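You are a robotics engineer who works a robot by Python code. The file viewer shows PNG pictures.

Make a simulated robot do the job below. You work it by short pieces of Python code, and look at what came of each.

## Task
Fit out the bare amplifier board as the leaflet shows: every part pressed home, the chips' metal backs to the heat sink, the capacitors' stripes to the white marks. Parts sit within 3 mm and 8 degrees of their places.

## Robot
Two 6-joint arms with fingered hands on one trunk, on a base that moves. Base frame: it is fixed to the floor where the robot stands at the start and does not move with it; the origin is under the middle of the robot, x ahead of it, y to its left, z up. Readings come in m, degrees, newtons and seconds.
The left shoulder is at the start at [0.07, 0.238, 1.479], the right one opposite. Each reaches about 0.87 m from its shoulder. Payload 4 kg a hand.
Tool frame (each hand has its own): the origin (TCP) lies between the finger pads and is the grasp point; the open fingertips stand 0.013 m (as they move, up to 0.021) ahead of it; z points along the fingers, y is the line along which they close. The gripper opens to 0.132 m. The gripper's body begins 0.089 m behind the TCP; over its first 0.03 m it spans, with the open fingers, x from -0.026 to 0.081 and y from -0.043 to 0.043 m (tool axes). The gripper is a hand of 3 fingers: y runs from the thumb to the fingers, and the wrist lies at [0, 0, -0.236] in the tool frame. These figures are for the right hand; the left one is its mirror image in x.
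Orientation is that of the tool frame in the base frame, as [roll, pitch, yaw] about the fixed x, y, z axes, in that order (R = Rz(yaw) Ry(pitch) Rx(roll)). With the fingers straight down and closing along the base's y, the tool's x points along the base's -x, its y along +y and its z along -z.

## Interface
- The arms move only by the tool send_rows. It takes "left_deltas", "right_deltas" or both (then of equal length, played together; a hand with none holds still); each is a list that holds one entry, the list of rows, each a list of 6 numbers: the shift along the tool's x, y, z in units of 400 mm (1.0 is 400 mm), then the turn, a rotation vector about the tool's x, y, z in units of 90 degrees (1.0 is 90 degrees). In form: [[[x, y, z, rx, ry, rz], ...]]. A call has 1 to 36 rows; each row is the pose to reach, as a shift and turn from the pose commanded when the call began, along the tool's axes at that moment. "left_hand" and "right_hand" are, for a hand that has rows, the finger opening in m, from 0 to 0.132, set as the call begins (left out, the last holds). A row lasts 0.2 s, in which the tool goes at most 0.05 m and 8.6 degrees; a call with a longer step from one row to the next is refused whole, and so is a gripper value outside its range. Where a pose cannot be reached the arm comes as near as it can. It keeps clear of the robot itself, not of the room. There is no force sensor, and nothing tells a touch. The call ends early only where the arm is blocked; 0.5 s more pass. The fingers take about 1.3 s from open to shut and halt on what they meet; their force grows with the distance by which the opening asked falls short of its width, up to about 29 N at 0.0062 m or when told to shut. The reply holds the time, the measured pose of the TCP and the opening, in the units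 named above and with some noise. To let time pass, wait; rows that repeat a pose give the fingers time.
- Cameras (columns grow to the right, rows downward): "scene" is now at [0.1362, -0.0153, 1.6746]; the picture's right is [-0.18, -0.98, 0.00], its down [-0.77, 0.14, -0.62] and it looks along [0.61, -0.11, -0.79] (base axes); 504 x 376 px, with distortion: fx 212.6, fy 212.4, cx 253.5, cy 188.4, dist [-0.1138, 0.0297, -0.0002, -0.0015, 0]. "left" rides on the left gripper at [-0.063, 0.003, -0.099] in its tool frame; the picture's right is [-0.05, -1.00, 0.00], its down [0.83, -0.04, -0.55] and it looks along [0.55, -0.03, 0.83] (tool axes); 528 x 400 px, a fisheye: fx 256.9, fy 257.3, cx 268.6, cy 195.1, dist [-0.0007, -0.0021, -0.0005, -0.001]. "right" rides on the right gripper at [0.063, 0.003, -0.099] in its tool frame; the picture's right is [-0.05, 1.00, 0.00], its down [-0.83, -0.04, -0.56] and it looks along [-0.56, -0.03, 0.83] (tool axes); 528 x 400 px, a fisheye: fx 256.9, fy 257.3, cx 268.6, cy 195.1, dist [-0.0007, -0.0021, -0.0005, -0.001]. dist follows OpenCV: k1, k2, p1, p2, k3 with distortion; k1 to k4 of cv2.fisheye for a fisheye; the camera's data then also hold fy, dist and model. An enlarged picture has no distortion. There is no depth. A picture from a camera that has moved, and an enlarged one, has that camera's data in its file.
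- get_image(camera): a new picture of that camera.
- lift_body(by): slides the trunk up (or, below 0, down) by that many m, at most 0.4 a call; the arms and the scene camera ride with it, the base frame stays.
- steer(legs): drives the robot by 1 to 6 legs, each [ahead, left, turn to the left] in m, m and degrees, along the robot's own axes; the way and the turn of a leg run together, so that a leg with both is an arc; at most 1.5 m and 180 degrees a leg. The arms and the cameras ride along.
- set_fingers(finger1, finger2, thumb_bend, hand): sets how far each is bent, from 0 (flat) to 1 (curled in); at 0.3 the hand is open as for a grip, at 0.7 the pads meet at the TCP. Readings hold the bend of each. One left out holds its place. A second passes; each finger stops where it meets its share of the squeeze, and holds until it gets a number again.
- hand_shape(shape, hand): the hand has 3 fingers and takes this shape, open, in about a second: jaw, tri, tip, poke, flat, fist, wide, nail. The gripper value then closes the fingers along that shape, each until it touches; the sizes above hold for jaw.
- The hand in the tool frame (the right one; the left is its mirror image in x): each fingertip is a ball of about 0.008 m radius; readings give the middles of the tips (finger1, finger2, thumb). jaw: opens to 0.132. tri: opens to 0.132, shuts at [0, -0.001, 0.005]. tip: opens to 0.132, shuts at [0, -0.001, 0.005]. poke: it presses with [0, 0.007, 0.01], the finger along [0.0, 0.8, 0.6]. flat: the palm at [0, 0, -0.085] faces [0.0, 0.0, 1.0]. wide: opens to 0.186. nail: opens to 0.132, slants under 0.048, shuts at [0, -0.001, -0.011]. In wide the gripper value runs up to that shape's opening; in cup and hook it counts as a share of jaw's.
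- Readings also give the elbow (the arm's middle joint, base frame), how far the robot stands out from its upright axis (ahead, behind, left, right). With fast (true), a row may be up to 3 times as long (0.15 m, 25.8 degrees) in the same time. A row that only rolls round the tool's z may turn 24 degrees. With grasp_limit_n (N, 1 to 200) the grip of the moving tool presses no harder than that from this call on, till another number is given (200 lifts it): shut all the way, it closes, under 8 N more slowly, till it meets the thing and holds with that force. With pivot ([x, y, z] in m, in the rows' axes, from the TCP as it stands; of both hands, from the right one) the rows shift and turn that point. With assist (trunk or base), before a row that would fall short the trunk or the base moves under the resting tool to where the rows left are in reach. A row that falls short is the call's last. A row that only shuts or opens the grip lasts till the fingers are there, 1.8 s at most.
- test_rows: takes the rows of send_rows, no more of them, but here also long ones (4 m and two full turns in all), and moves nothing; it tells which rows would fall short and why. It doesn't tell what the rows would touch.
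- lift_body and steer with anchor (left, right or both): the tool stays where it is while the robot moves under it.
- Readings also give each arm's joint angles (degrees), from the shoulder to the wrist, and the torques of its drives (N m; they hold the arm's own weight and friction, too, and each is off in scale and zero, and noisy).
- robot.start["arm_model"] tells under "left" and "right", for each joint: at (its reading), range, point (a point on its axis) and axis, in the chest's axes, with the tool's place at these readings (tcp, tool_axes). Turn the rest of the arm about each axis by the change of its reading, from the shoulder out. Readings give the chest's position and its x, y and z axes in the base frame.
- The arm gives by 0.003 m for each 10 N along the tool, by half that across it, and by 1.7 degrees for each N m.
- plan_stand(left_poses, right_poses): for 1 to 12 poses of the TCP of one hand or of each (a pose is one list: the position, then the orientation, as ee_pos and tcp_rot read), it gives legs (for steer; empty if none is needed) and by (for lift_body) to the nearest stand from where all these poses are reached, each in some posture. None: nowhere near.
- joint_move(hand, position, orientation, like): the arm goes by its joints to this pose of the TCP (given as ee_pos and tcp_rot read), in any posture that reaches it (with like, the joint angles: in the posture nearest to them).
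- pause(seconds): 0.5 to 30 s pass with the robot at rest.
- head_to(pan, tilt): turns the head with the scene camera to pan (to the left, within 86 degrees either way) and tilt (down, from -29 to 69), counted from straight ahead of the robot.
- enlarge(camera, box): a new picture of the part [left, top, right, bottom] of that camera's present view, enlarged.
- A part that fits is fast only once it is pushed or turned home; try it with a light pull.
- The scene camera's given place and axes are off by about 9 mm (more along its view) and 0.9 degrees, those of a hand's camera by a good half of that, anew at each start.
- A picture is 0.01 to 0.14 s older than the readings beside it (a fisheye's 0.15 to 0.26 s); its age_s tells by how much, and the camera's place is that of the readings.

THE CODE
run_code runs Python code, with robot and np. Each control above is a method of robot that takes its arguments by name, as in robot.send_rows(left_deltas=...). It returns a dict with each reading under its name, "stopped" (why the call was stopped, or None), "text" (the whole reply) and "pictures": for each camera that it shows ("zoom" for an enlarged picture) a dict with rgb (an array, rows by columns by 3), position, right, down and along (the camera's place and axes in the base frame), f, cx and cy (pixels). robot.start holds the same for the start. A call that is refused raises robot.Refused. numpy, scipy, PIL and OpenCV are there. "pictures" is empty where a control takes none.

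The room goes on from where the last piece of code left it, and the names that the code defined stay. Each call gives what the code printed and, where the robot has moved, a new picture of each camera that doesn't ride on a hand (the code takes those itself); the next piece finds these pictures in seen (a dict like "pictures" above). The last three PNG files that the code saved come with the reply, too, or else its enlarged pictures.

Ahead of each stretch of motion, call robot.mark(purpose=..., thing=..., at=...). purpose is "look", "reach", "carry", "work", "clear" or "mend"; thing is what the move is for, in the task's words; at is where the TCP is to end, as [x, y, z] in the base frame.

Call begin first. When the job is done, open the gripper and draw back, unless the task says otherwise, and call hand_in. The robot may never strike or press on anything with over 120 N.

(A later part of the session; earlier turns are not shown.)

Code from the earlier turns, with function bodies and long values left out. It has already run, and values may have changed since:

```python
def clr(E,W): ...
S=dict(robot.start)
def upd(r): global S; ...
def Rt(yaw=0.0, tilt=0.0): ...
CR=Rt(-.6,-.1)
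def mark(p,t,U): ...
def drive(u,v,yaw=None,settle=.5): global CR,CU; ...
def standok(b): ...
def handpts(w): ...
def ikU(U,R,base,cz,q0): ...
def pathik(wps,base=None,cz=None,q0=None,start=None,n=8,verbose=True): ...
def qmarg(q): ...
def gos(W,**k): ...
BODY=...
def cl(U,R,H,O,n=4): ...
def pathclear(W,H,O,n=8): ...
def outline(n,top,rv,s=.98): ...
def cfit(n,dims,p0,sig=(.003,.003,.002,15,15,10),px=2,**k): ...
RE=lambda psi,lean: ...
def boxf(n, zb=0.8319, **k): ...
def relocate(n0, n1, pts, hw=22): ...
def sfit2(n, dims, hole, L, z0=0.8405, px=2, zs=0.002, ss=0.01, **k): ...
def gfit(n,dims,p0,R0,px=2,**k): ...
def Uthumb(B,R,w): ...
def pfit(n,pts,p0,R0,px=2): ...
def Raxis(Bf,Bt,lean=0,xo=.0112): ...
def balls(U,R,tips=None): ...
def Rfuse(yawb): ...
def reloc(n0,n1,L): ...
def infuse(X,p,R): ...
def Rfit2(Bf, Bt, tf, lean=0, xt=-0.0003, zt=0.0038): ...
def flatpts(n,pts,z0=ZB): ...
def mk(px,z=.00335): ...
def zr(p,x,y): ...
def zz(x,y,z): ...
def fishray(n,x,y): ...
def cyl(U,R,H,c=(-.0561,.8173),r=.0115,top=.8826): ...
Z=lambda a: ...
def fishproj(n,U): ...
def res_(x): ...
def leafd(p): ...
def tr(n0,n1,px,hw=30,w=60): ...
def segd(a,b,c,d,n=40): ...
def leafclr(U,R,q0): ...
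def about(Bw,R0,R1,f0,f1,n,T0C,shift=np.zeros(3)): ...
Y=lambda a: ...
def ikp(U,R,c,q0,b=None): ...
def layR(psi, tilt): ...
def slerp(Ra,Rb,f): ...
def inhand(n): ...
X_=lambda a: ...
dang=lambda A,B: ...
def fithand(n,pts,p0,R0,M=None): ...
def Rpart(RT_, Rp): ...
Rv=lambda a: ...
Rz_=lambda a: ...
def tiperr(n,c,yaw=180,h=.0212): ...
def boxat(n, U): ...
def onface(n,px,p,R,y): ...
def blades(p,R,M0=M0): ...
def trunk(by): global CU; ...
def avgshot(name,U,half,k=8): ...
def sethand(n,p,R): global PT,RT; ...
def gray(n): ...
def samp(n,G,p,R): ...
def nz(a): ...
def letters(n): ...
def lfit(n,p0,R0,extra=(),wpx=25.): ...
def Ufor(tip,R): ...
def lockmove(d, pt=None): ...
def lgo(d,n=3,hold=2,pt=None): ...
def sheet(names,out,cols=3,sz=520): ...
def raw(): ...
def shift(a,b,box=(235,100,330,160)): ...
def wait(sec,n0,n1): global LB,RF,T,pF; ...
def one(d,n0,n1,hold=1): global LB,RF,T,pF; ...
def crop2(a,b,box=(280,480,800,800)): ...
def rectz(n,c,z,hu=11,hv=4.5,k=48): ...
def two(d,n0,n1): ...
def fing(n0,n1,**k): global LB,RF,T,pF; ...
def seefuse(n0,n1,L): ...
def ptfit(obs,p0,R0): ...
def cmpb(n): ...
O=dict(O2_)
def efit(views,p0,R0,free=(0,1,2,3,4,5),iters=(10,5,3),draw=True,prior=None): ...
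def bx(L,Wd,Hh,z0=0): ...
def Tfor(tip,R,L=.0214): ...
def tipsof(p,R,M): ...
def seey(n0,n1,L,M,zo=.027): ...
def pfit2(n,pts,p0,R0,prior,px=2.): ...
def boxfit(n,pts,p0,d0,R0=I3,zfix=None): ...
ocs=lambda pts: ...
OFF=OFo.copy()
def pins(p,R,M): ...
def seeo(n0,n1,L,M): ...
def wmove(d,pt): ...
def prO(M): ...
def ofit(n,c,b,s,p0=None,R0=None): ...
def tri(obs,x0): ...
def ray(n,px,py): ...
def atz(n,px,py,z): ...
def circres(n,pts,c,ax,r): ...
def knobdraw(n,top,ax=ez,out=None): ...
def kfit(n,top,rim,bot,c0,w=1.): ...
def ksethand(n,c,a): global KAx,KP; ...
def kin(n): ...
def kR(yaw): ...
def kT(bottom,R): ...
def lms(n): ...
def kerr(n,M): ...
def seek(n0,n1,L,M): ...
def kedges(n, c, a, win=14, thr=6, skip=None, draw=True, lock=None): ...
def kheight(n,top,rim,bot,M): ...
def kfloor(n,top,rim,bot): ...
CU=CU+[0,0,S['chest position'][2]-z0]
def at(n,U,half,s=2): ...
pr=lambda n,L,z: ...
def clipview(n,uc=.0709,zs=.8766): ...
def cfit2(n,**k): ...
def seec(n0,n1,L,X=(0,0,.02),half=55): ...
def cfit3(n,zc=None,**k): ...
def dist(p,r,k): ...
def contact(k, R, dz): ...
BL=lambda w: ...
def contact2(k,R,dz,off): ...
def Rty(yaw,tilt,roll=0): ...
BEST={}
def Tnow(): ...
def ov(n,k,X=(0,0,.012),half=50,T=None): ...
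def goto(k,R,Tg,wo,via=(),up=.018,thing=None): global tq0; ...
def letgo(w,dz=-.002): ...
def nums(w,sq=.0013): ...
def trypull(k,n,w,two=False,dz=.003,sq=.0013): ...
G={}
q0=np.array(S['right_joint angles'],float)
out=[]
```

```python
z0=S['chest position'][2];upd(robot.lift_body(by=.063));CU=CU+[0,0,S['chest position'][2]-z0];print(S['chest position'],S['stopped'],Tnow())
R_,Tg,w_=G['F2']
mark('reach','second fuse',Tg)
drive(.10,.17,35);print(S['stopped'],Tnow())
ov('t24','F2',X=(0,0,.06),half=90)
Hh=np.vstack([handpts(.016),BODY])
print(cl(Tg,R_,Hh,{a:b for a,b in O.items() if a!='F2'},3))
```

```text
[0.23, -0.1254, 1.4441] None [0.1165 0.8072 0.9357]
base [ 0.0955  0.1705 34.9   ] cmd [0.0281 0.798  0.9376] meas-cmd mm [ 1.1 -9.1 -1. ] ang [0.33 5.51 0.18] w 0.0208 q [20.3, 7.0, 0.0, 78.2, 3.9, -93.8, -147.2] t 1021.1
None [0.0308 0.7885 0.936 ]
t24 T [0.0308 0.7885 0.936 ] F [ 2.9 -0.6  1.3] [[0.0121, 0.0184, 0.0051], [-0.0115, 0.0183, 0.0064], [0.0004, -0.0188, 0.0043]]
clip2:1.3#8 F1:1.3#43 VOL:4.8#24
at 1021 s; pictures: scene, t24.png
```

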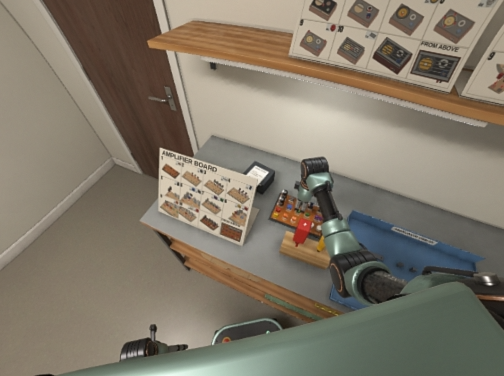

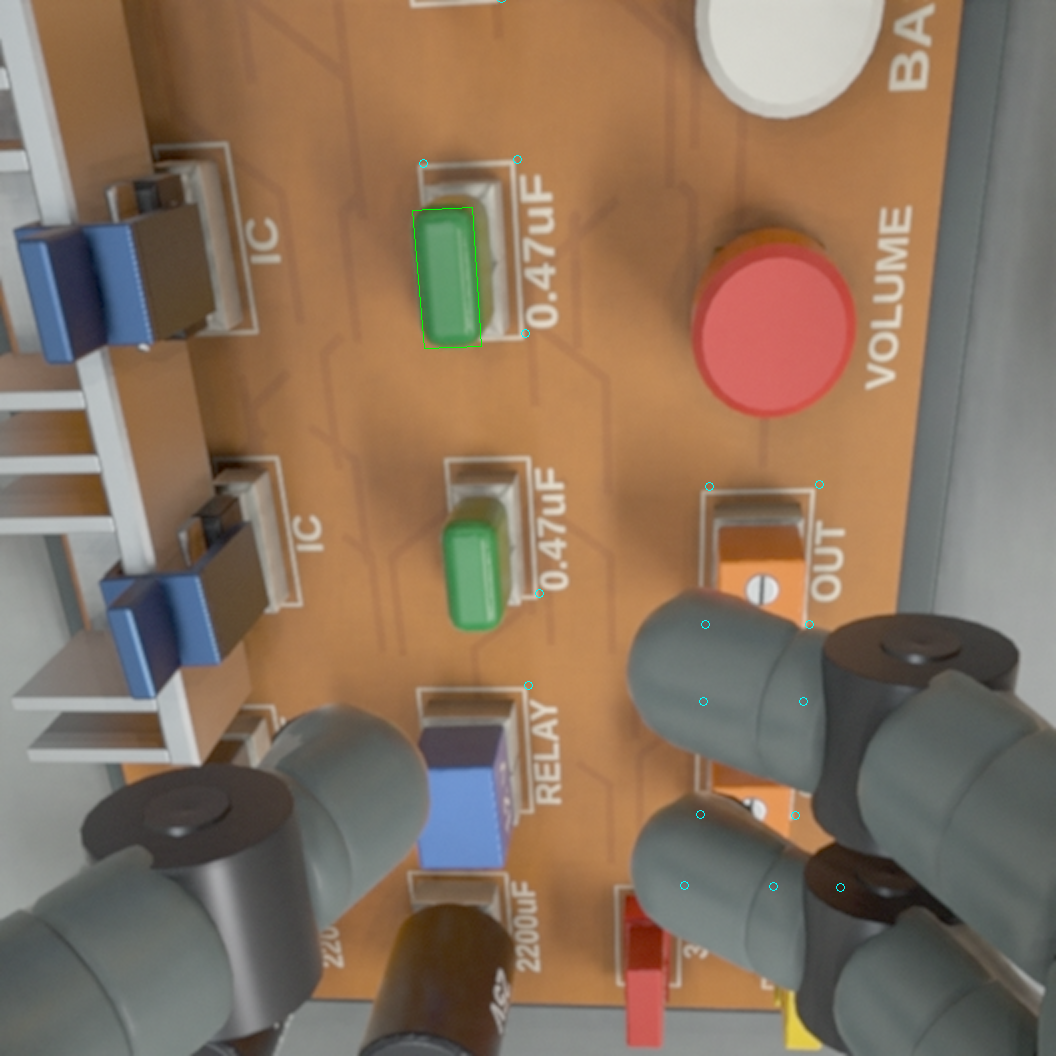

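```python
for k in('F2','F1'):
  Ok={a:b for a,b in O.items() if a!=k}
  for a in[(-44,5,10),(-36,5,10),(-44,0,10),(-40,5,10),(-36,0,10)]:
    for off in(0,.003):
        R_=Rty(*a);T_,w_,d_,B_=contact2(k,R_,.003,off)
        print(k,a,off,T_.round(4),round(w_,4),(d_*1000).round(1),cl(T_,R_,np.vstack([handpts(w_+.008),BODY]),Ok,2))
  for a in[(0,0),(0,5),(0,10),(0,-5)]:
        R_=Rt(*a);T_,w_=contact(k,R_,.003);print(k,'3ball',a,T_.round(4),round(w_,4),cl(T_,R_,np.vstack([handpts(w_+.008),BODY]),Ok,2))
```

```text
F2 (-44, 5, 10) 0 [0.0645 0.8097 0.8621] 0.0054 [-0.  -0.   4.3] F1:1.4#43 VOL:4.9#25
F2 (-44, 5, 10) 0.003 [0.0675 0.8097 0.8621] 0.0054 [-0.  -0.   1.3] F1:4.1#44 VOL:4.9#25
F2 (-36, 5, 10) 0 [0.064  0.809  0.8618] 0.0045 [ 0.  -0.   4.5] F1:1.6#43 VOL:3.2#25
F2 (-36, 5, 10) 0.003 [0.067  0.809  0.8618] 0.0045 [ 0.  -0.   1.5] VOL:3.2#25 F1:4.4#44
F2 (-44, 0, 10) 0 [0.0644 0.8101 0.8626] 0.0051 [0.  0.  4.3] F1:1.8#43 tab3:3.6#13
F2 (-44, 0, 10) 0.003 [0.0674 0.8101 0.8626] 0.0051 [0.  0.  1.3] tab3:2.2#12 F1:4.6#43
F2 (-40, 5, 10) 0 [0.0642 0.8094 0.8619] 0.0049 [0.  0.  4.4] F1:1.5#43 VOL:4.0#25
F2 (-40, 5, 10) 0.003 [0.0672 0.8094 0.8619] 0.0049 [0.  0.  1.4] VOL:4.0#25 F1:4.2#44
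F2 (-36, 0, 10) 0 [0.0639 0.8095 0.8625] 0.0043 [ 0.  -0.   4.5] clip2:1.8#8 F1:2.2#43
F2 (-36, 0, 10) 0.003 [0.0669 0.8095 0.8625] 0.0043 [ 0.  -0.   1.5] clip2:3.6#8 tab3:4.5#13
F2 3ball (0, 0) [0.068  0.8063 0.8615] 0.0065 tab2:-3.7#10 clip2:-2.1#8
F2 3ball (0, 5) [0.068  0.8059 0.8604] 0.0067 tab2:-0.2#10 VOL:0.5#46
F2 3ball (0, 10) [0.068  0.8055 0.8593] 0.0071 VOL:-3.2#47 BASS:-0.6#26
F2 3ball (0, -5) [0.068  0.8068 0.8615] 0.0065 tab2:-7.0#11 clip2:-5.0#8
F1 (-44, 5, 10) 0 [0.0228 0.8096 0.8621] 0.0054 [-0.  -0.   4.3] RL:1.5#43 tab2:5.5#12
F1 (-44, 5, 10) 0.003 [0.0258 0.8096 0.8621] 0.0054 [-0.  -0.   1.3] RL:4.3#44 tab2:4.6#12
F1 (-36, 5, 10) 0 [0.0223 0.8089 0.8618] 0.0045 [ 0.  -0.   4.5] RL:1.8#43 O2:5.7#26
F1 (-36, 5, 10) 0.003 [0.0253 0.8089 0.8618] 0.0045 [ 0.  -0.   1.5] RL:4.7#43 tab2:5.0#12
F1 (-44, 0, 10) 0 [0.0227 0.81   0.8626] 0.0051 [0.  0.  4.3] RL:2.0#43 tab2:2.2#12
F1 (-44, 0, 10) 0.003 [0.0257 0.81   0.8626] 0.0051 [0.  0.  1.3] tab2:0.8#12 RL:4.7#43
F1 (-40, 5, 10) 0 [0.0225 0.8093 0.8619] 0.0049 [0.  0.  4.4] RL:1.6#43 tab2:5.9#12
F1 (-40, 5, 10) 0.003 [0.0255 0.8093 0.8619] 0.0049 [0.  0.  1.4] RL:4.5#43 tab2:4.5#12
F1 (-36, 0, 10) 0 [0.0222 0.8094 0.8625] 0.0043 [ 0.  -0.   4.5] RL:2.4#43 clip1:3.9#8
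F1 (-36, 0, 10) 0.003 [0.0252 0.8094 0.8625] 0.0043 [ 0.  -0.   1.5] tab2:2.3#12 RL:5.1#43
F1 3ball (0, 0) [0.0263 0.8062 0.8615] 0.0065 tab1:-3.6#10 clip1:-2.0#8
F1 3ball (0, 5) [0.0263 0.8058 0.8604] 0.0067 tab1:-0.1#10 clip1:0.6#8
F1 3ball (0, 10) [0.0263 0.8054 0.8593] 0.0071 O2:-1.6#48 clip1:3.2#8
F1 3ball (0, -5) [0.0263 0.8067 0.8615] 0.0065 tab1:-7.0#11 clip1:-4.9#8
at 1021 s; pictures: none, as the robot has not moved
```

```python
R_=Rty(-42,5,10);T_,w_,d_,B_=contact2('F2',R_,.003,.0028);G['F2']=(R_,T_,w_)
goto('F2',R_,T_,w_+.008,thing='second green capacitor');ov('t25','F2')
```

```text
at [0.064 0.819 0.894] q [  19.   16.    0.   69.   22.  -79. -109.] err 0.0 clr 0.083 elbow [0.251 0.52  1.164]
 at [0.064 0.819 0.882] q [  19.   16.    0.   66.   21.  -77. -110.] err 0.0 clr 0.076 elbow [0.248 0.52  1.164]
 at [0.064 0.819 0.864] q [  20.   15.    0.   62.   21.  -74. -111.] err 0.0 clr 0.067 elbow [0.243 0.521 1.165]
 min [  19.   11.    0.   62.   10.  -89. -134.] max [  22.   16.    0.   72.   22.  -74. -109.] maxstep 13.0 err 0.0 clr 0.067
[(9.4, 'F2:9.4#21'), (10.7, 'F2:10.7#21'), (11.6, 'clip2:11.6#2')]
cmd [0.0644 0.819  0.8816] meas-cmd mm [ 1.5 -8.5 -1. ] ang [-41.81   1.4   11.96] w 0.013 q [16.9, 15.8, 0.0, 69.6, 21.6, -77.3, -109.5] t 1024.5
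d [-0.0004 -0.0006 -0.018 ]
cmd [0.064  0.8184 0.8637] meas-cmd mm [ 1.4 -9.4 -0.3] ang [-41.77   1.39  11.93] w 0.013 q [17.2, 15.1, 0.0, 66.2, 21.2, -74.4, -110.5] t 1025.6
off [-0.0001 -0.0009  0.0007]
t25 T [0.0671 0.8086 0.8627] F [0. 0. 0.] [[0.0122, 0.0139, 0.0061], [-0.0119, 0.0154, 0.0053], [0.0007, -0.0156, 0.0038]]
at 1026 s; pictures: scene, t25.png
```

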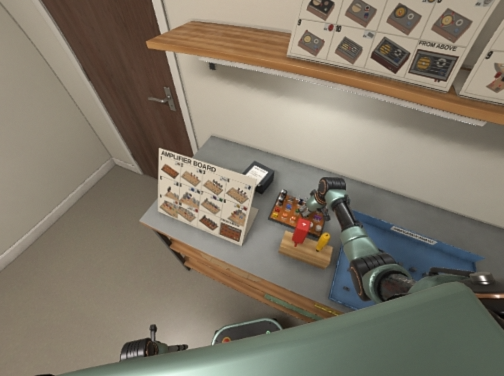

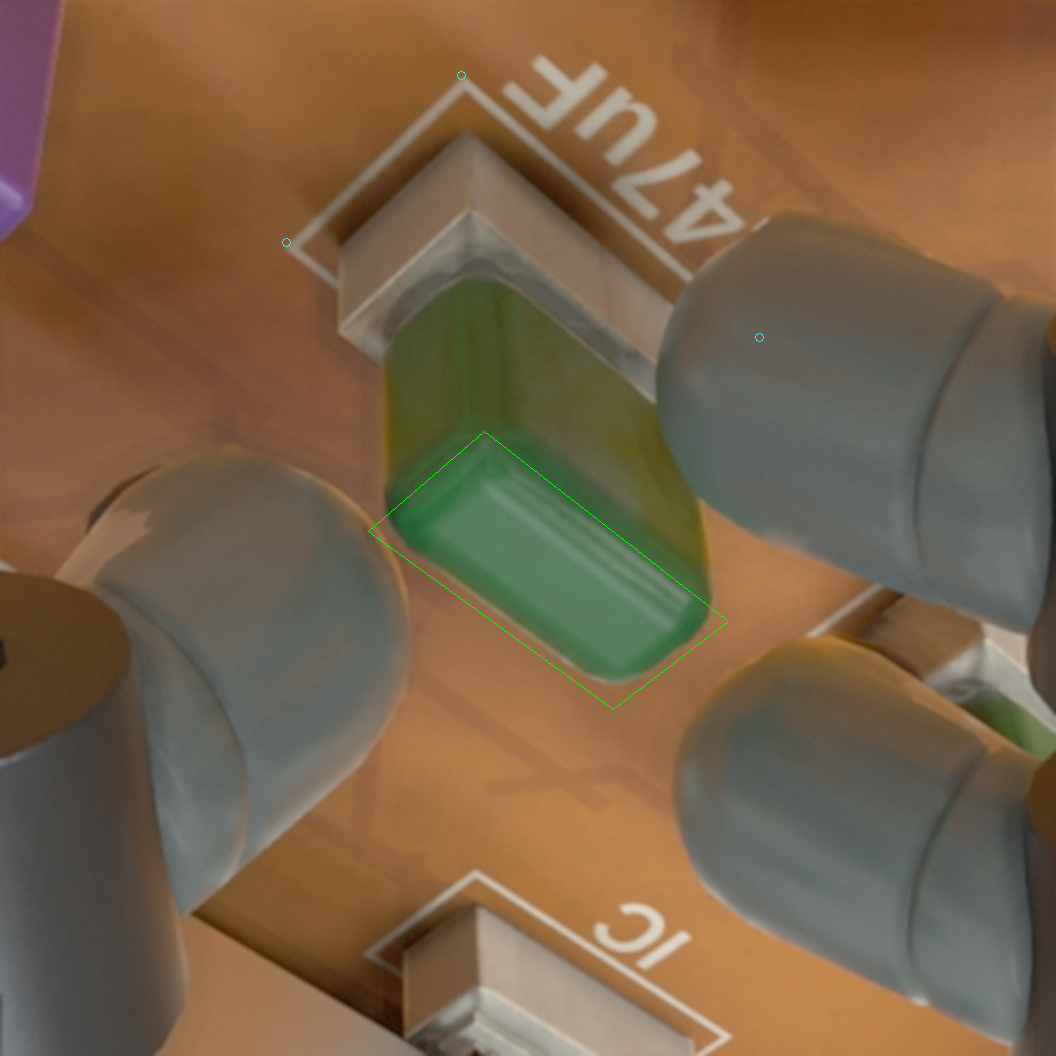

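```python
gos([(CU+[0,.0005,-.002],CR)],n=1,hold=1);tq0=np.array(S['right_joint torques'])
trypull('F2','t26',w_,two=True,dz=.004,sq=.002)
```

```text
cmd [0.064  0.8189 0.8617] meas-cmd mm [ 1.4 -9.5 -0.7] ang [-41.78   1.39  11.91] w 0.013 q [17.5, 15.1, 0.0, 65.4, 21.1, -74.0, -110.7] t 1026.1
tips [[0.0116, 0.0108, 0.0052], [-0.0119, 0.0154, 0.0053], [-0.0003, -0.0103, 0.0039]] [0.68, 0.66, 0.69] w 0.0096 t 1027.4
t26a T [0.0669 0.809  0.8604] F [ 0.7 -1.3  1.3] [[0.012, 0.0105, 0.0054], [-0.0119, 0.0154, 0.0053], [-0.0003, -0.0103, 0.0039]]
cmd [0.064  0.8189 0.8657] meas-cmd mm [ 3.3 -8.6 -1.6] ang [-41.77   1.36  11.92] w 0.0088 q [17.3, 15.3, 0.0, 66.1, 21.4, -74.4, -110.6] t 1028.7
t26b T [0.069  0.81   0.8634] F [2.5 0.3 2.2] [[0.012, 0.0105, 0.0054], [-0.0119, 0.0154, 0.0053], [0.0003, -0.0105, 0.005]]
rose [2.1385 0.9296 2.9084]
at 1029 s; pictures: scene, t26a.png, t26b.png
```

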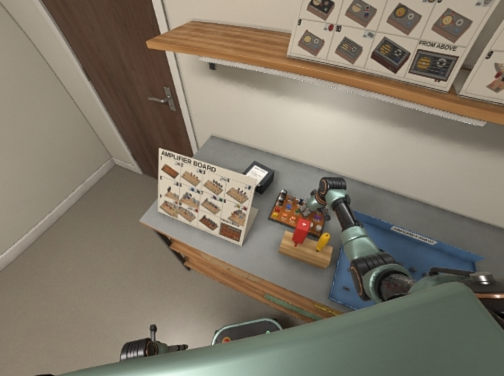

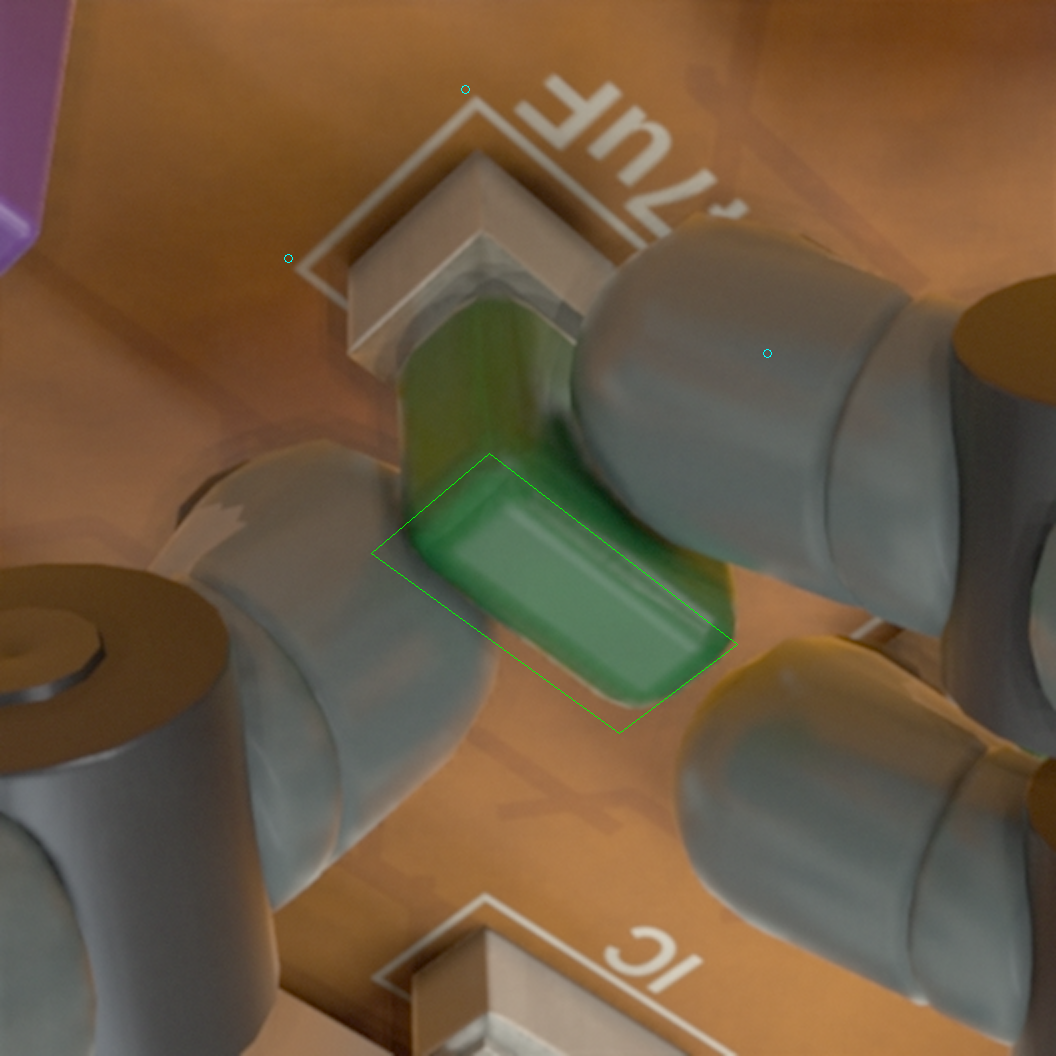

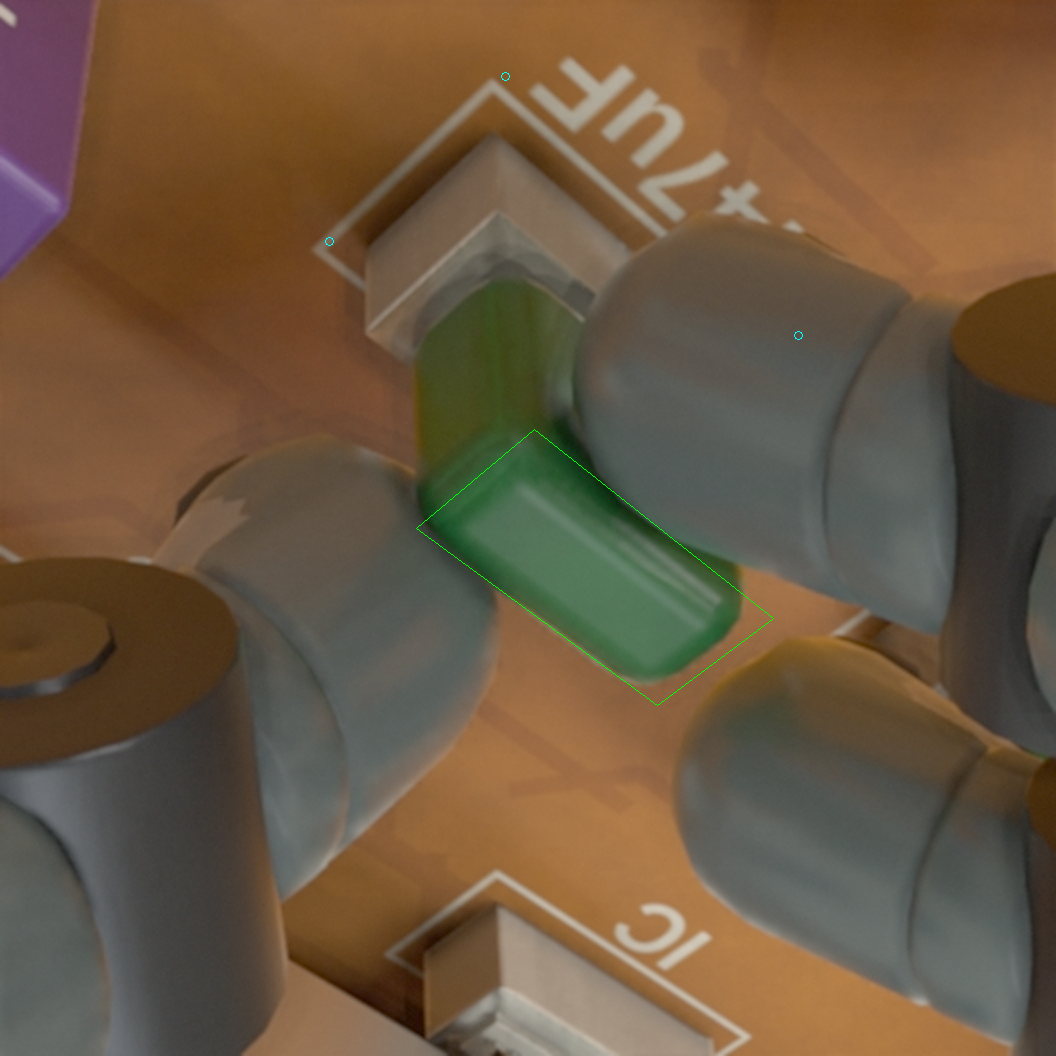

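```python
def hop(k,R,Tg,wrel,wo,thing,last,up=.02):
    global tq0
    mark('clear',last,Tnow()+[0,0,up])
    gos([(CU+[0,0,.001],CR)],n=1,grip=wrel,hold=1)
    goto(k,R,Tg,wo,via=[(CU+[0,0,up],CR)],thing=thing)
R_=Rty(-40,5,10);T_,w_,d_,B_=contact2('F1',R_,.0045,.003);G['F1']=(R_,T_,w_);print(T_,w_,cl(T_,R_,np.vstack([handpts(w_+.008),BODY]),{a:b for a,b in O.items() if a!='F1'},3))
hop('F1',R_,T_,.013,.013,'first green capacitor','second green capacitor');ov('t27','F1')
```

```text
[0.0255 0.8093 0.8604] 0.00486342298779663 tab2:3.7#12 RL:3.9#44 O2:5.6#26
cmd [0.064  0.8189 0.8667] meas-cmd mm [ 2.7 -8.6 -0.5] ang [-41.73   1.4   11.89] w 0.0115 q [17.2, 15.4, 0.0, 66.5, 21.3, -74.8, -110.5] t 1029.6
 at [0.064 0.819 0.887] q [  19.   16.    0.   67.   21.  -78. -110.] err 0.0 clr 0.078 elbow [0.249 0.519 1.163]
 at [0.021 0.818 0.892] q [  23.   11.    0.   63.   16.  -78. -110.] err 0.0 clr 0.066 elbow [0.214 0.523 1.168]
 at [0.021 0.818 0.88 ] q [  24.   11.    0.   61.   16.  -76. -111.] err 0.0 clr 0.059 elbow [0.211 0.524 1.169]
 at [0.021 0.818 0.862] q [  25.   10.    0.   56.   16.  -72. -112.] err 0.0 clr 0.049 elbow [0.207 0.526 1.171]
 min [  19.   10.    0.   56.   16.  -78. -112.] max [  25.   16.    0.   67.   21.  -72. -110.] maxstep 2.0 err 0.0 clr 0.049
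[(-4.3, 'F2:-4.3#21'), (-1.7, 'F2:-1.7#21'), (0.9, 'F2:0.9#21')]
cmd [0.0211 0.8183 0.8796] meas-cmd mm [ 3.2 -8.4 -0.5] ang [-40.04   1.42  11.63] w 0.0116 q [21.1, 10.9, 0.0, 64.9, 16.5, -76.9, -110.4] t 1031.1
d [-0.0005 -0.0002 -0.018 ]
cmd [0.0206 0.818  0.8616] meas-cmd mm [ 2.3 -9.7 -1.6] ang [-40.05   1.38  11.71] w 0.0116 q [21.9, 10.3, 0.0, 60.4, 16.2, -73.1, -111.4] t 1032.2
off [-0.001  -0.0013 -0.0011]
t27 T [0.0246 0.8079 0.8593] F [0. 0. 0.] [[0.0119, 0.0145, 0.006], [-0.0122, 0.0137, 0.0049], [-0.0002, -0.0159, 0.0053]]
at 1032 s; pictures: scene, t27.png
```

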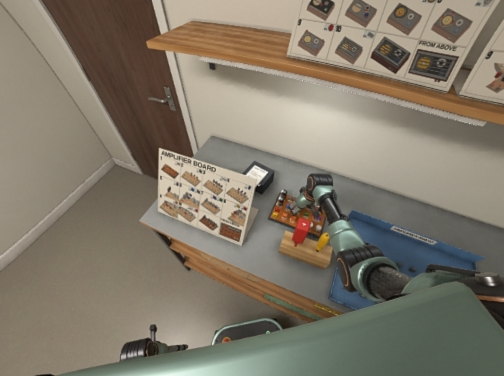

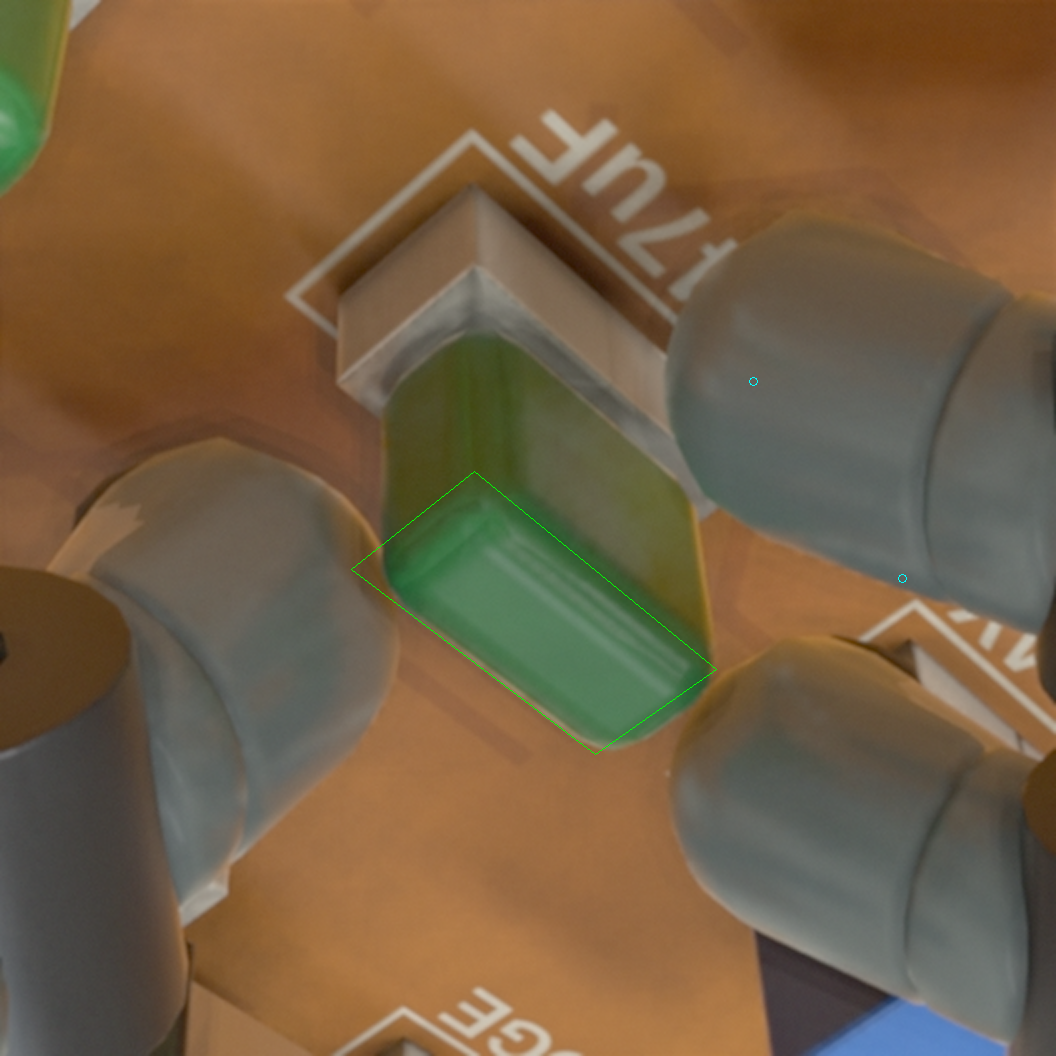

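```python
trypull('F1','t28',w_,two=True,dz=.0045,sq=.002)
```

```text
tips [[0.0125, 0.0106, 0.0061], [-0.0122, 0.0137, 0.0049], [0.0005, -0.0111, 0.0046]] [0.68, 0.66, 0.69] w 0.0096 t 1033.5
t28a T [0.0255 0.8087 0.8574] F [-3.  -0.3 -1.5] [[0.0119, 0.0106, 0.0051], [-0.0122, 0.0137, 0.0049], [0.0005, -0.0111, 0.0046]]
cmd [0.0206 0.818  0.8661] meas-cmd mm [ 2.8 -8.2 -2.3] ang [-40.05   1.37  11.69] w 0.0091 q [21.9, 10.3, 0.0, 61.1, 16.2, -73.9, -111.2] t 1034.9
t28b T [0.0251 0.8094 0.8631] F [-0.6  1.7  0.4] [[0.0119, 0.0106, 0.0051], [-0.0122, 0.0137, 0.0049], [0.0005, -0.0111, 0.0046]]
rose [-0.3828  0.7148  5.7238]
at 1035 s; pictures: scene, t28a.png, t28b.png
```

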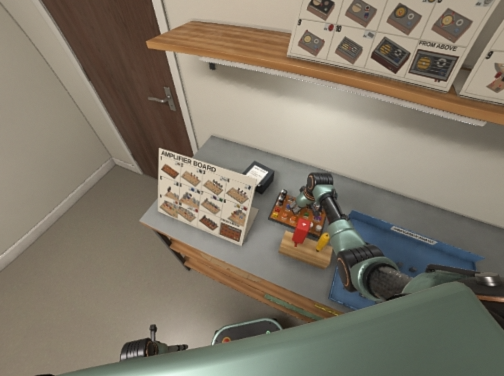

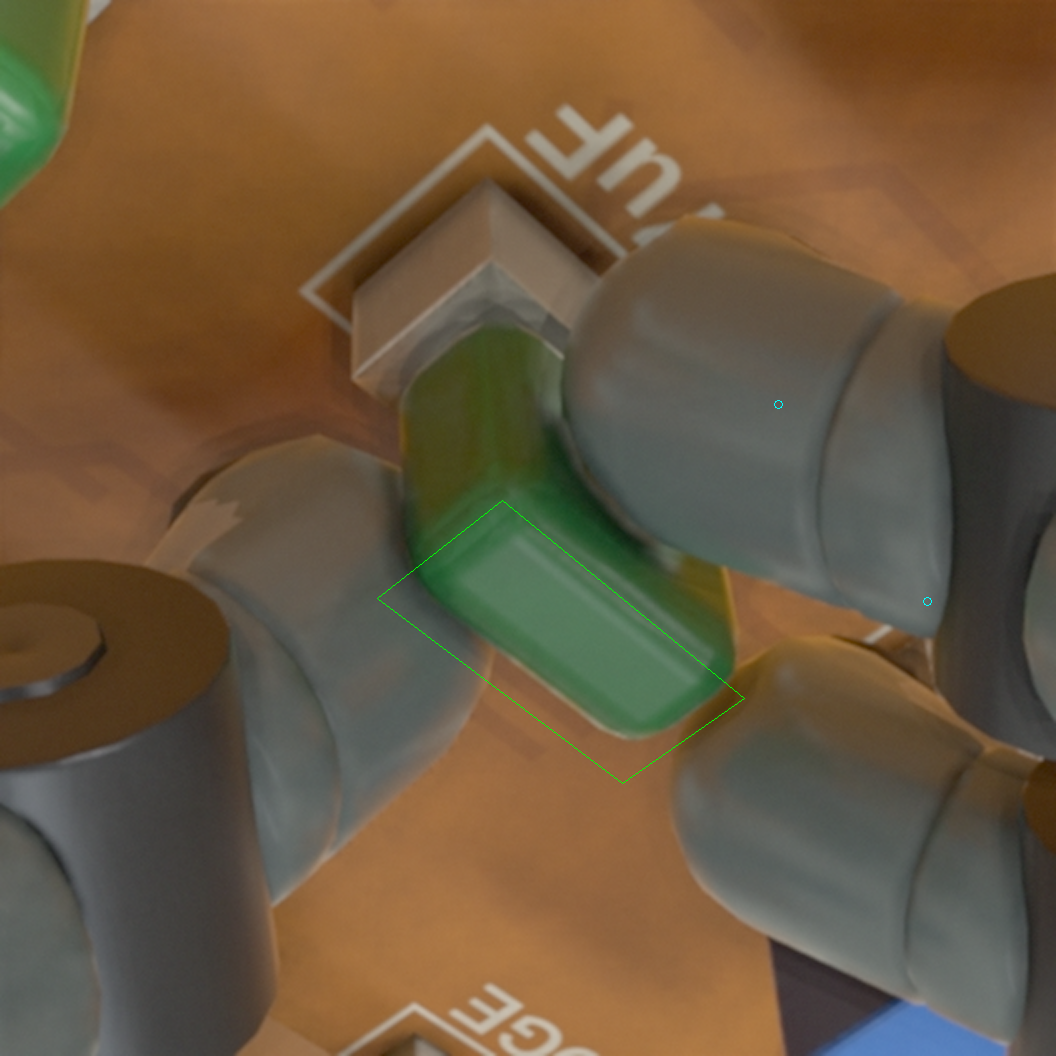

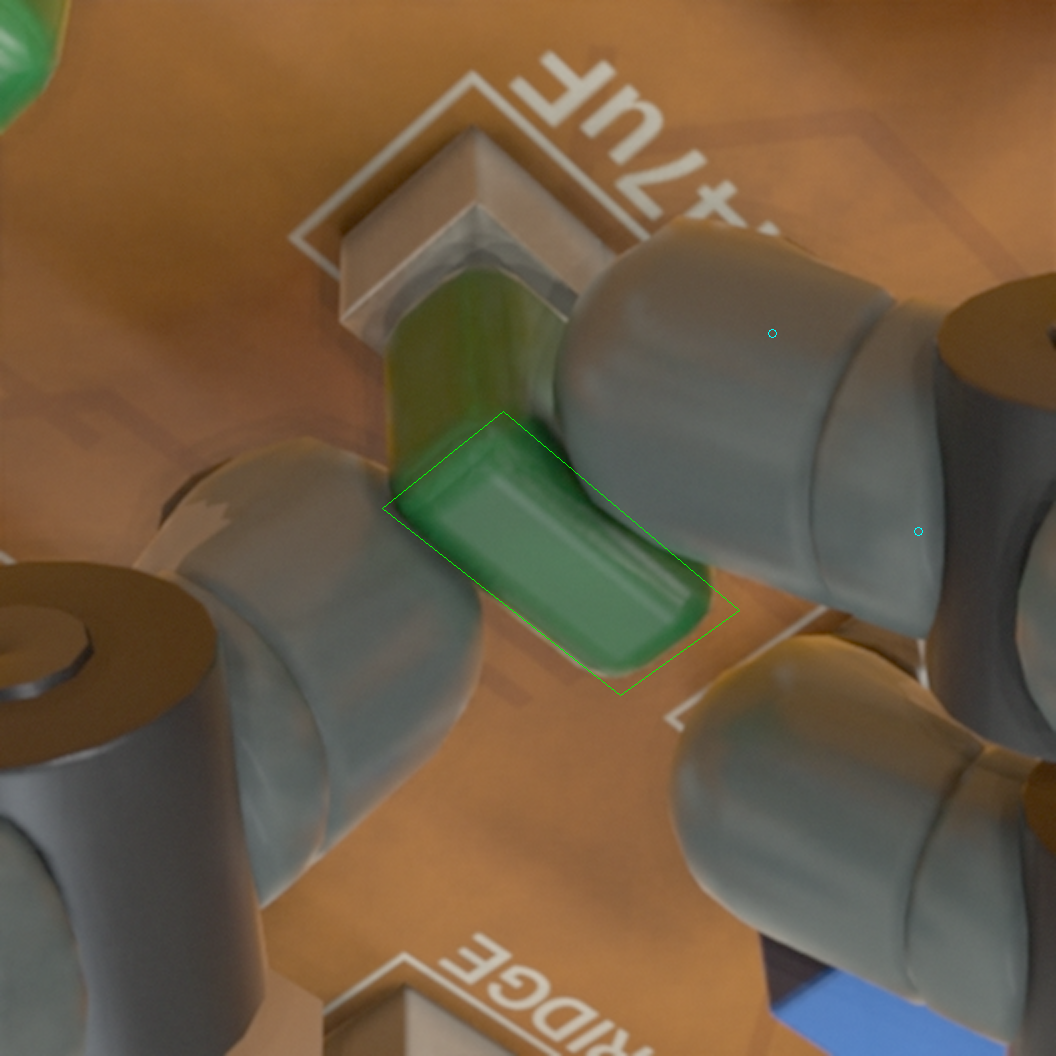

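```python
def goto(k,R,Tg,wo,via=(),up=.018,thing=None,test=False):
    global tq0
    off=Tnow()-CU;Hh=np.vstack([handpts(wo),BODY]);Ok={a:b for a,b in O.items() if a not in SKIP}
    W=list(via)+[(Tg-off+[0,0,up+.012],R),(Tg-off+[0,0,up],R)];pathik(W+[(Tg-off,R)],n=3,verbose=test)
    sv=OFF.copy();OFF[:]=off;pc=pathclear([(np.array(a)+off,b) for a,b in W],Hh,Ok);print(pc);OFF[:]=sv
    print('at place',cl(Tg,R,Hh,{a:b for a,b in O.items() if a!=k},3))
    if test: return
    assert pc[0][0]>1.5
    mark('reach',thing or k,Tg);gos(W,grip=wo,step=.022,blend=.008,hold=1)
    d=Tg-Tnow();print('d',d);assert np.abs(d[:2]).max()<.008
    gos([(CU+d*[1,1,.25],R),(CU+d,R)],n=3,blend=.002,hold=2);tq0=np.array(S['right_joint torques']);print('off',Tnow()-Tg)
SKIP=['F1']
R_=Rt(0,0);T_,w_=contact('RL',R_,.0045);G['RL']=(R_,T_,w_);print(T_,w_)
goto('RL',R_,T_,w_+.009,via=[(CU+[0,0,.022],CR)],test=True)
```

```text
[-0.0163  0.8118  0.86  ] 0.013954544093317188
 at [0.021 0.818 0.888] q [  23.   11.    0.   63.   16.  -77. -111.] err 0.0 clr 0.064 elbow [0.213 0.523 1.168]
 at [-0.021  0.82   0.893] q [  39.    4.    0.   40.    3.  -80. -148.] err 0.0 clr 0.091 elbow [0.139 0.561 1.216]
 at [-0.021  0.82   0.881] q [  41.    4.    0.   35.    3.  -76. -148.] err 0.0 clr 0.087 elbow [0.135 0.565 1.222]
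 at [-0.021  0.82   0.863] q [  44.    4.    0.   25.    3.  -70. -149.] err 0.0 clr 0.085 elbow [0.127 0.576 1.237]
 min [  23.    4.    0.   25.    3.  -80. -149.] max [  44.   11.    0.   63.   16.  -70. -111.] maxstep 13.0 err 0.0 clr 0.055
[(2.8, 'RL:2.8#42'), (4.1, 'RL:4.1#42'), (5.9, 'RL:5.9#42')]
at place O1:5.7#47 BR:6.3#4 sink:9.8#8
at 1035 s; pictures: none, as the robot has not moved
```

```python
hop('RL',R_,T_,.012,w_+.009,'relay','first green capacitor',up=.024);ov('t29','RL')
```

```text
cmd [0.0206 0.818  0.8671] meas-cmd mm [ 2.7 -9.1 -1.2] ang [-40.03   1.35  11.66] w 0.0097 q [21.9, 10.4, 0.0, 61.5, 16.2, -74.2, -111.1] t 1035.8
[(4.0, 'RL:4.0#42'), (5.9, 'RL:5.9#42'), (7.5, 'tab1:7.5#4')]
at place O1:5.7#47 BR:6.3#4 sink:9.8#8
cmd [-0.0207  0.8212  0.8798] meas-cmd mm [ 1.  -8.5 -1.3] ang [0.55 0.24 0.25] w 0.021 q [37.2, 3.5, 0.0, 41.7, 3.0, -78.5, -148.3] t 1039.2
d [ 0.0017 -0.0006 -0.0179]
cmd [-0.019   0.8207  0.8619] meas-cmd mm [ 3.1 -8.9 -0. ] ang [0.5  0.31 0.28] w 0.021 q [38.4, 3.6, 0.0, 36.2, 3.1, -74.3, -148.6] t 1040.3
off [ 0.0021 -0.0004  0.0012]
t29 T [-0.0142  0.8114  0.8612] F [0. 0. 0.] [[0.0119, 0.0192, 0.0058], [-0.0118, 0.0192, 0.0049], [0.0001, -0.0214, 0.0053]]
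at 1040 s; pictures: scene, t29.png
```

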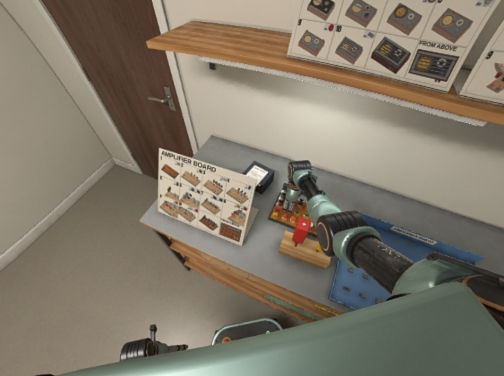

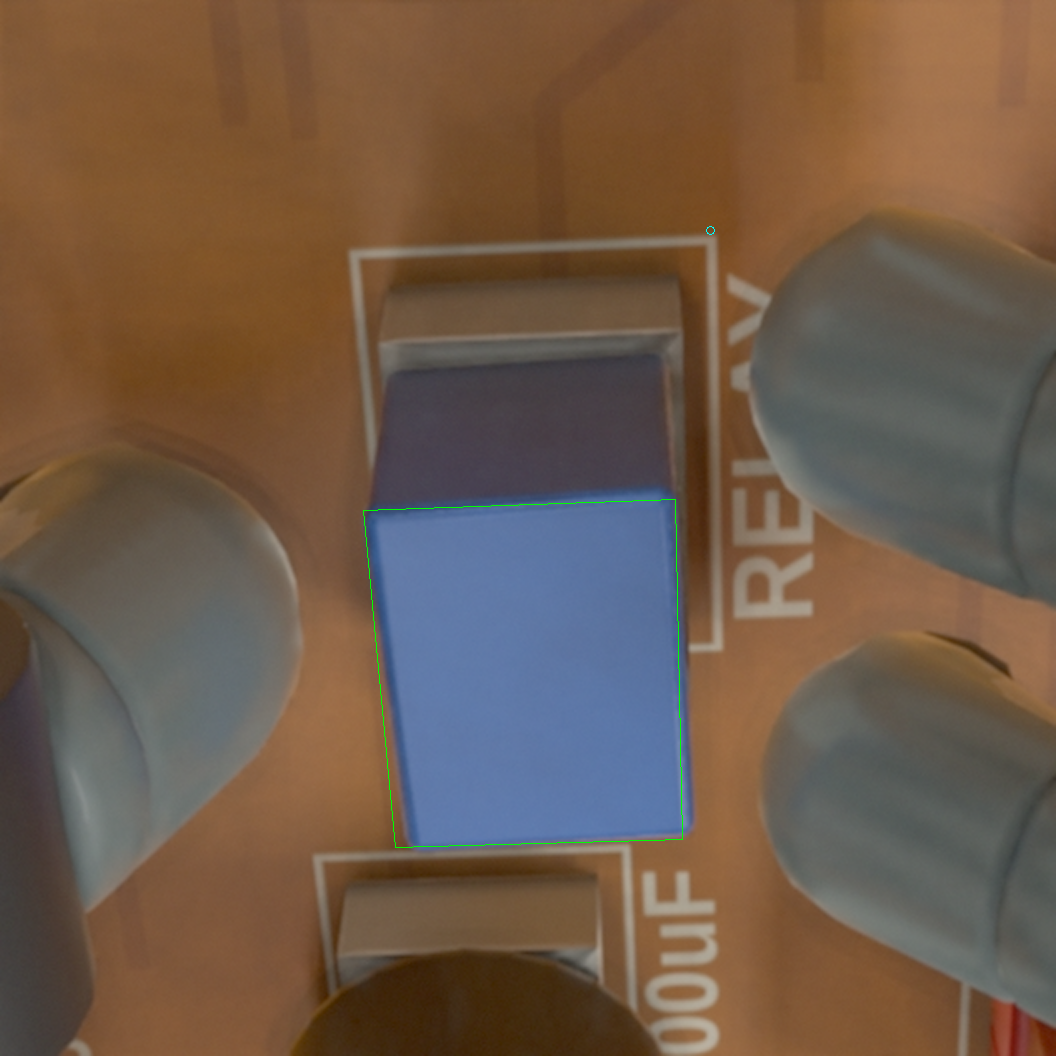

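```python
gos([(CU+[-.002,0,-.0015],CR)],n=1,hold=1);tq0=np.array(S['right_joint torques'])
trypull('RL','t30',w_,dz=.0045,sq=.0018)
```

```text
cmd [-0.021   0.8207  0.8604] meas-cmd mm [ 1.9 -9.7  0.8] ang [0.54 0.28 0.3 ] w 0.021 q [39.0, 3.4, 0.0, 35.0, 2.9, -73.6, -148.5] t 1040.9
tips [[0.0118, 0.0153, 0.0058], [-0.0124, 0.0141, 0.0049], [-0.0004, -0.0143, 0.004]] [0.66, 0.66, 0.67] w 0.0167 t 1042.2
t30a T [-0.0169  0.812   0.8589] F [ 0.3 -3.3  1.9] [[0.012, 0.0145, 0.0041], [-0.0124, 0.0141, 0.0049], [-0.0004, -0.0143, 0.004]]
cmd [-0.021   0.8207  0.8649] meas-cmd mm [ 2.4 -9.7 -2.5] ang [0.49 0.27 0.33] w 0.0163 q [38.6, 3.4, 0.0, 36.3, 2.9, -74.6, -148.4] t 1043.8
t30b T [-0.0169  0.8106  0.8617] F [ 0.2 -1.4  2.5] [[0.0121, 0.0153, 0.0062], [-0.0114, 0.0157, 0.0062], [-0.0004, -0.0143, 0.004]]
rose [ 0.0069 -1.3499  2.7965]
at 1044 s; pictures: scene, t30a.png, t30b.png
```

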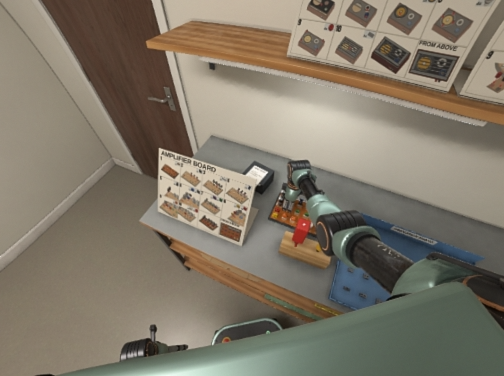

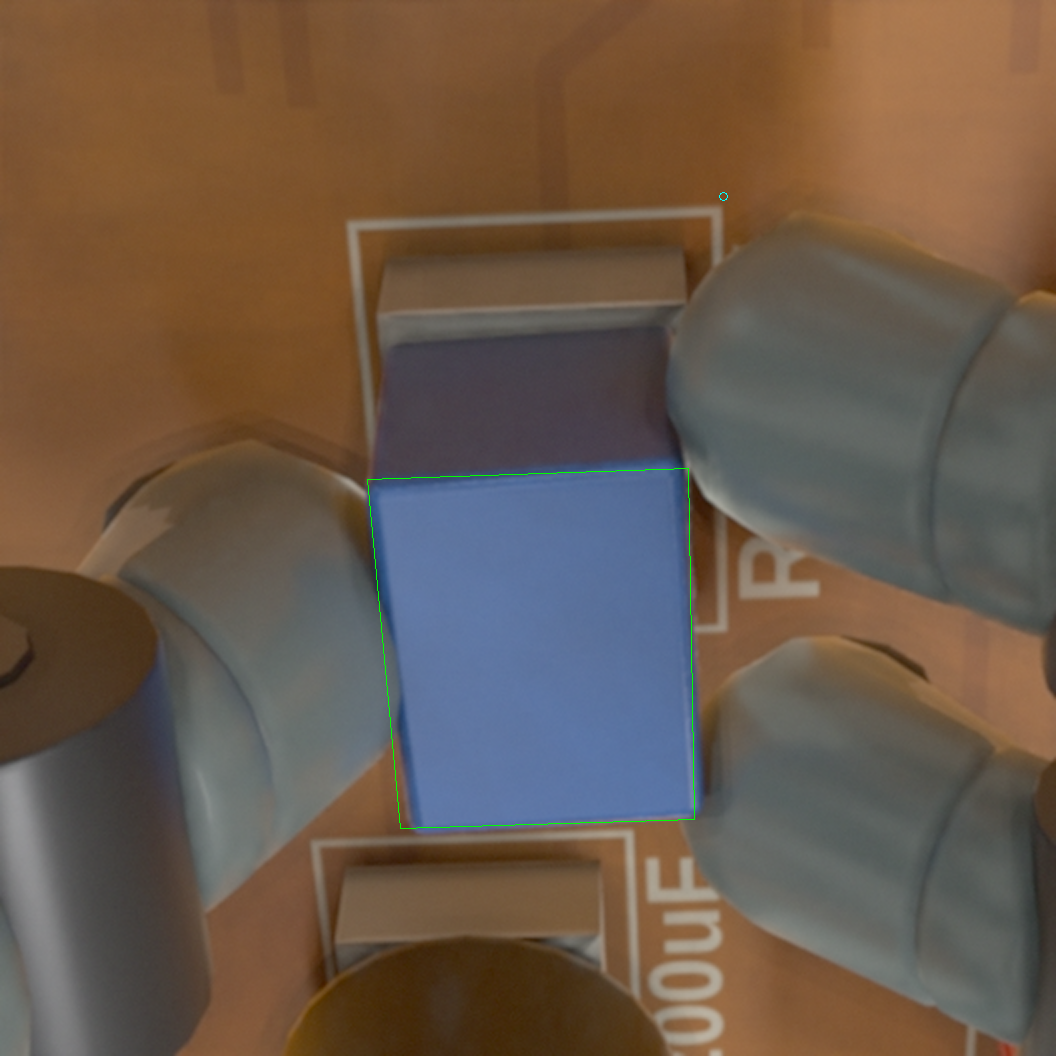

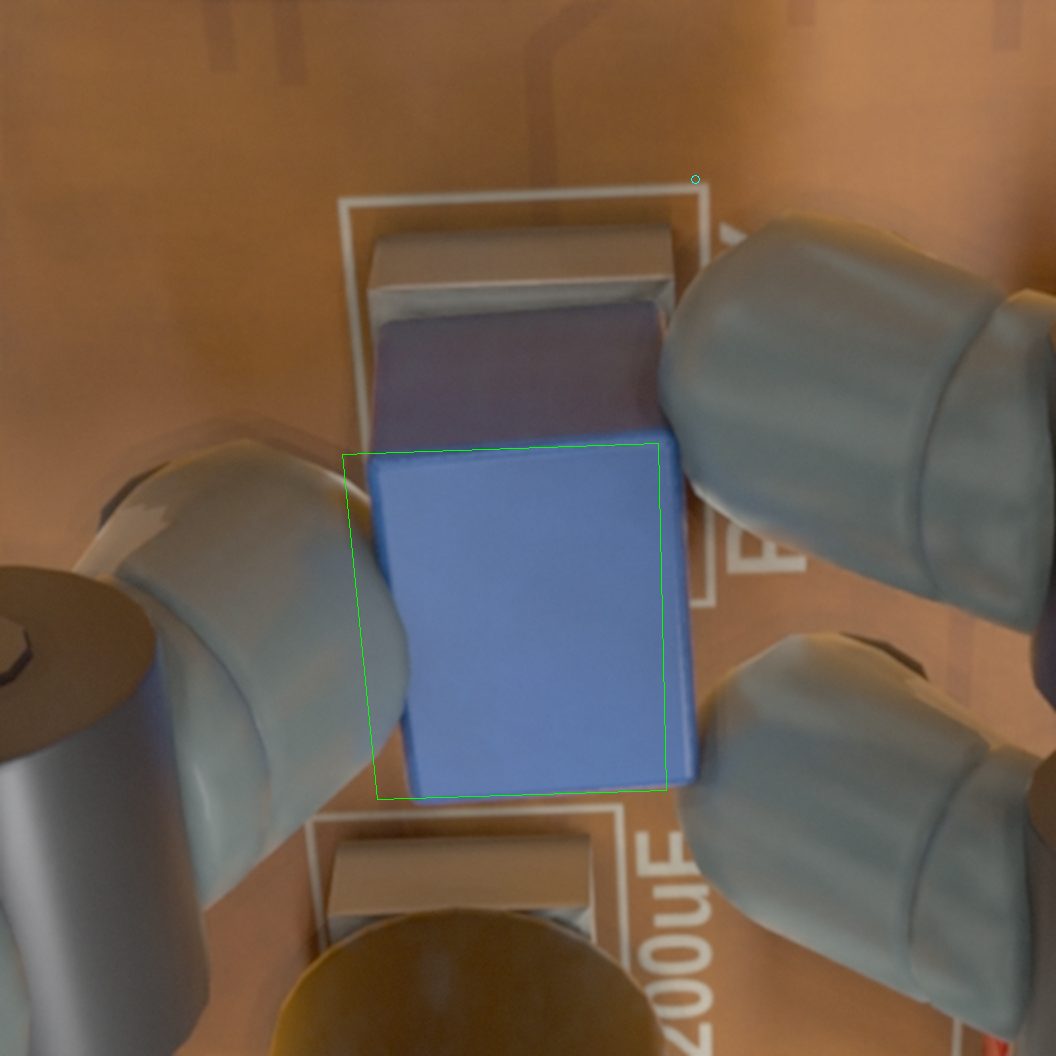

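```python
SKIP=['RL']
R_=Rt(0,0);T_,w_=contact('O2',R_,.0045);G['O2']=(R_,T_,w_);print(T_,w_)
goto('O2',R_,T_,w_+.009,via=[(CU+[0,0,.024],CR)],test=True)
```

```text
[0.0206 0.7615 0.8603] 0.011717947298437928
 at [-0.021  0.821  0.889] q [  40.    4.    0.   38.    3.  -78. -148.] err 0.0 clr 0.09 elbow [0.138 0.562 1.218]
 at [0.017 0.772 0.894] q [  23.    5.    0.   66.    4.  -90. -147.] err 0.0 clr 0.06 elbow [0.185 0.505 1.162]
 at [0.017 0.772 0.882] q [  24.    5.    0.   63.    4.  -87. -147.] err 0.0 clr 0.052 elbow [0.184 0.506 1.163]
 at [0.017 0.772 0.864] q [  24.    5.    0.   59.    4.  -84. -148.] err 0.0 clr 0.041 elbow [0.181 0.509 1.165]
 min [  23.    4.    0.   31.    3.  -90. -148.] max [  42.    5.    0.   66.    4.  -74. -147.] maxstep 11.0 err 0.0 clr 0.041
[(8.9, 'O2:8.9#42'), (9.1, 'O1:9.1#46'), (10.1, 'O2:10.1#42')]
at place F1:7.5#4 VOL:11.1#21 O1:11.8#42
at 1044 s; pictures: none, as the robot has not moved
```

```python
hop('O2',R_,T_,.022,w_+.010,'second terminal','relay',up=.024);ov('t31','O2')
```

```text
cmd [-0.021   0.8207  0.8659] meas-cmd mm [  2.3 -10.5  -0.9] ang [0.45 0.31 0.36] w 0.0183 q [38.2, 3.4, 0.0, 37.3, 2.9, -75.1, -148.4] t 1044.6
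[(9.3, 'O2:9.3#42'), (10.0, 'O1:10.0#46'), (10.4, 'O2:10.4#42')]
at place F1:7.1#4 VOL:11.3#21 O1:12.1#42
cmd [0.0166 0.7724 0.8799] meas-cmd mm [ 2.5 -9.1 -3.5] ang [0.49 0.28 0.33] w 0.0215 q [21.4, 4.6, 0.0, 66.1, 4.4, -87.2, -147.4] t 1046.3
d [-0.0002 -0.0013 -0.0154]
cmd [0.0165 0.7711 0.8644] meas-cmd mm [ 2.9 -8.1 -2.7] ang [0.53 0.27 0.29] w 0.0215 q [21.8, 4.5, 0.0, 63.0, 4.3, -84.4, -147.6] t 1047.4
off [0.0004 0.001  0.0008]
t31 T [0.021  0.7626 0.8611] F [0. 0. 0.] [[0.0128, 0.019, 0.0055], [-0.0119, 0.0188, 0.0049], [-0.0004, -0.02, 0.0042]]
at 1047 s; pictures: scene, t31.png
```

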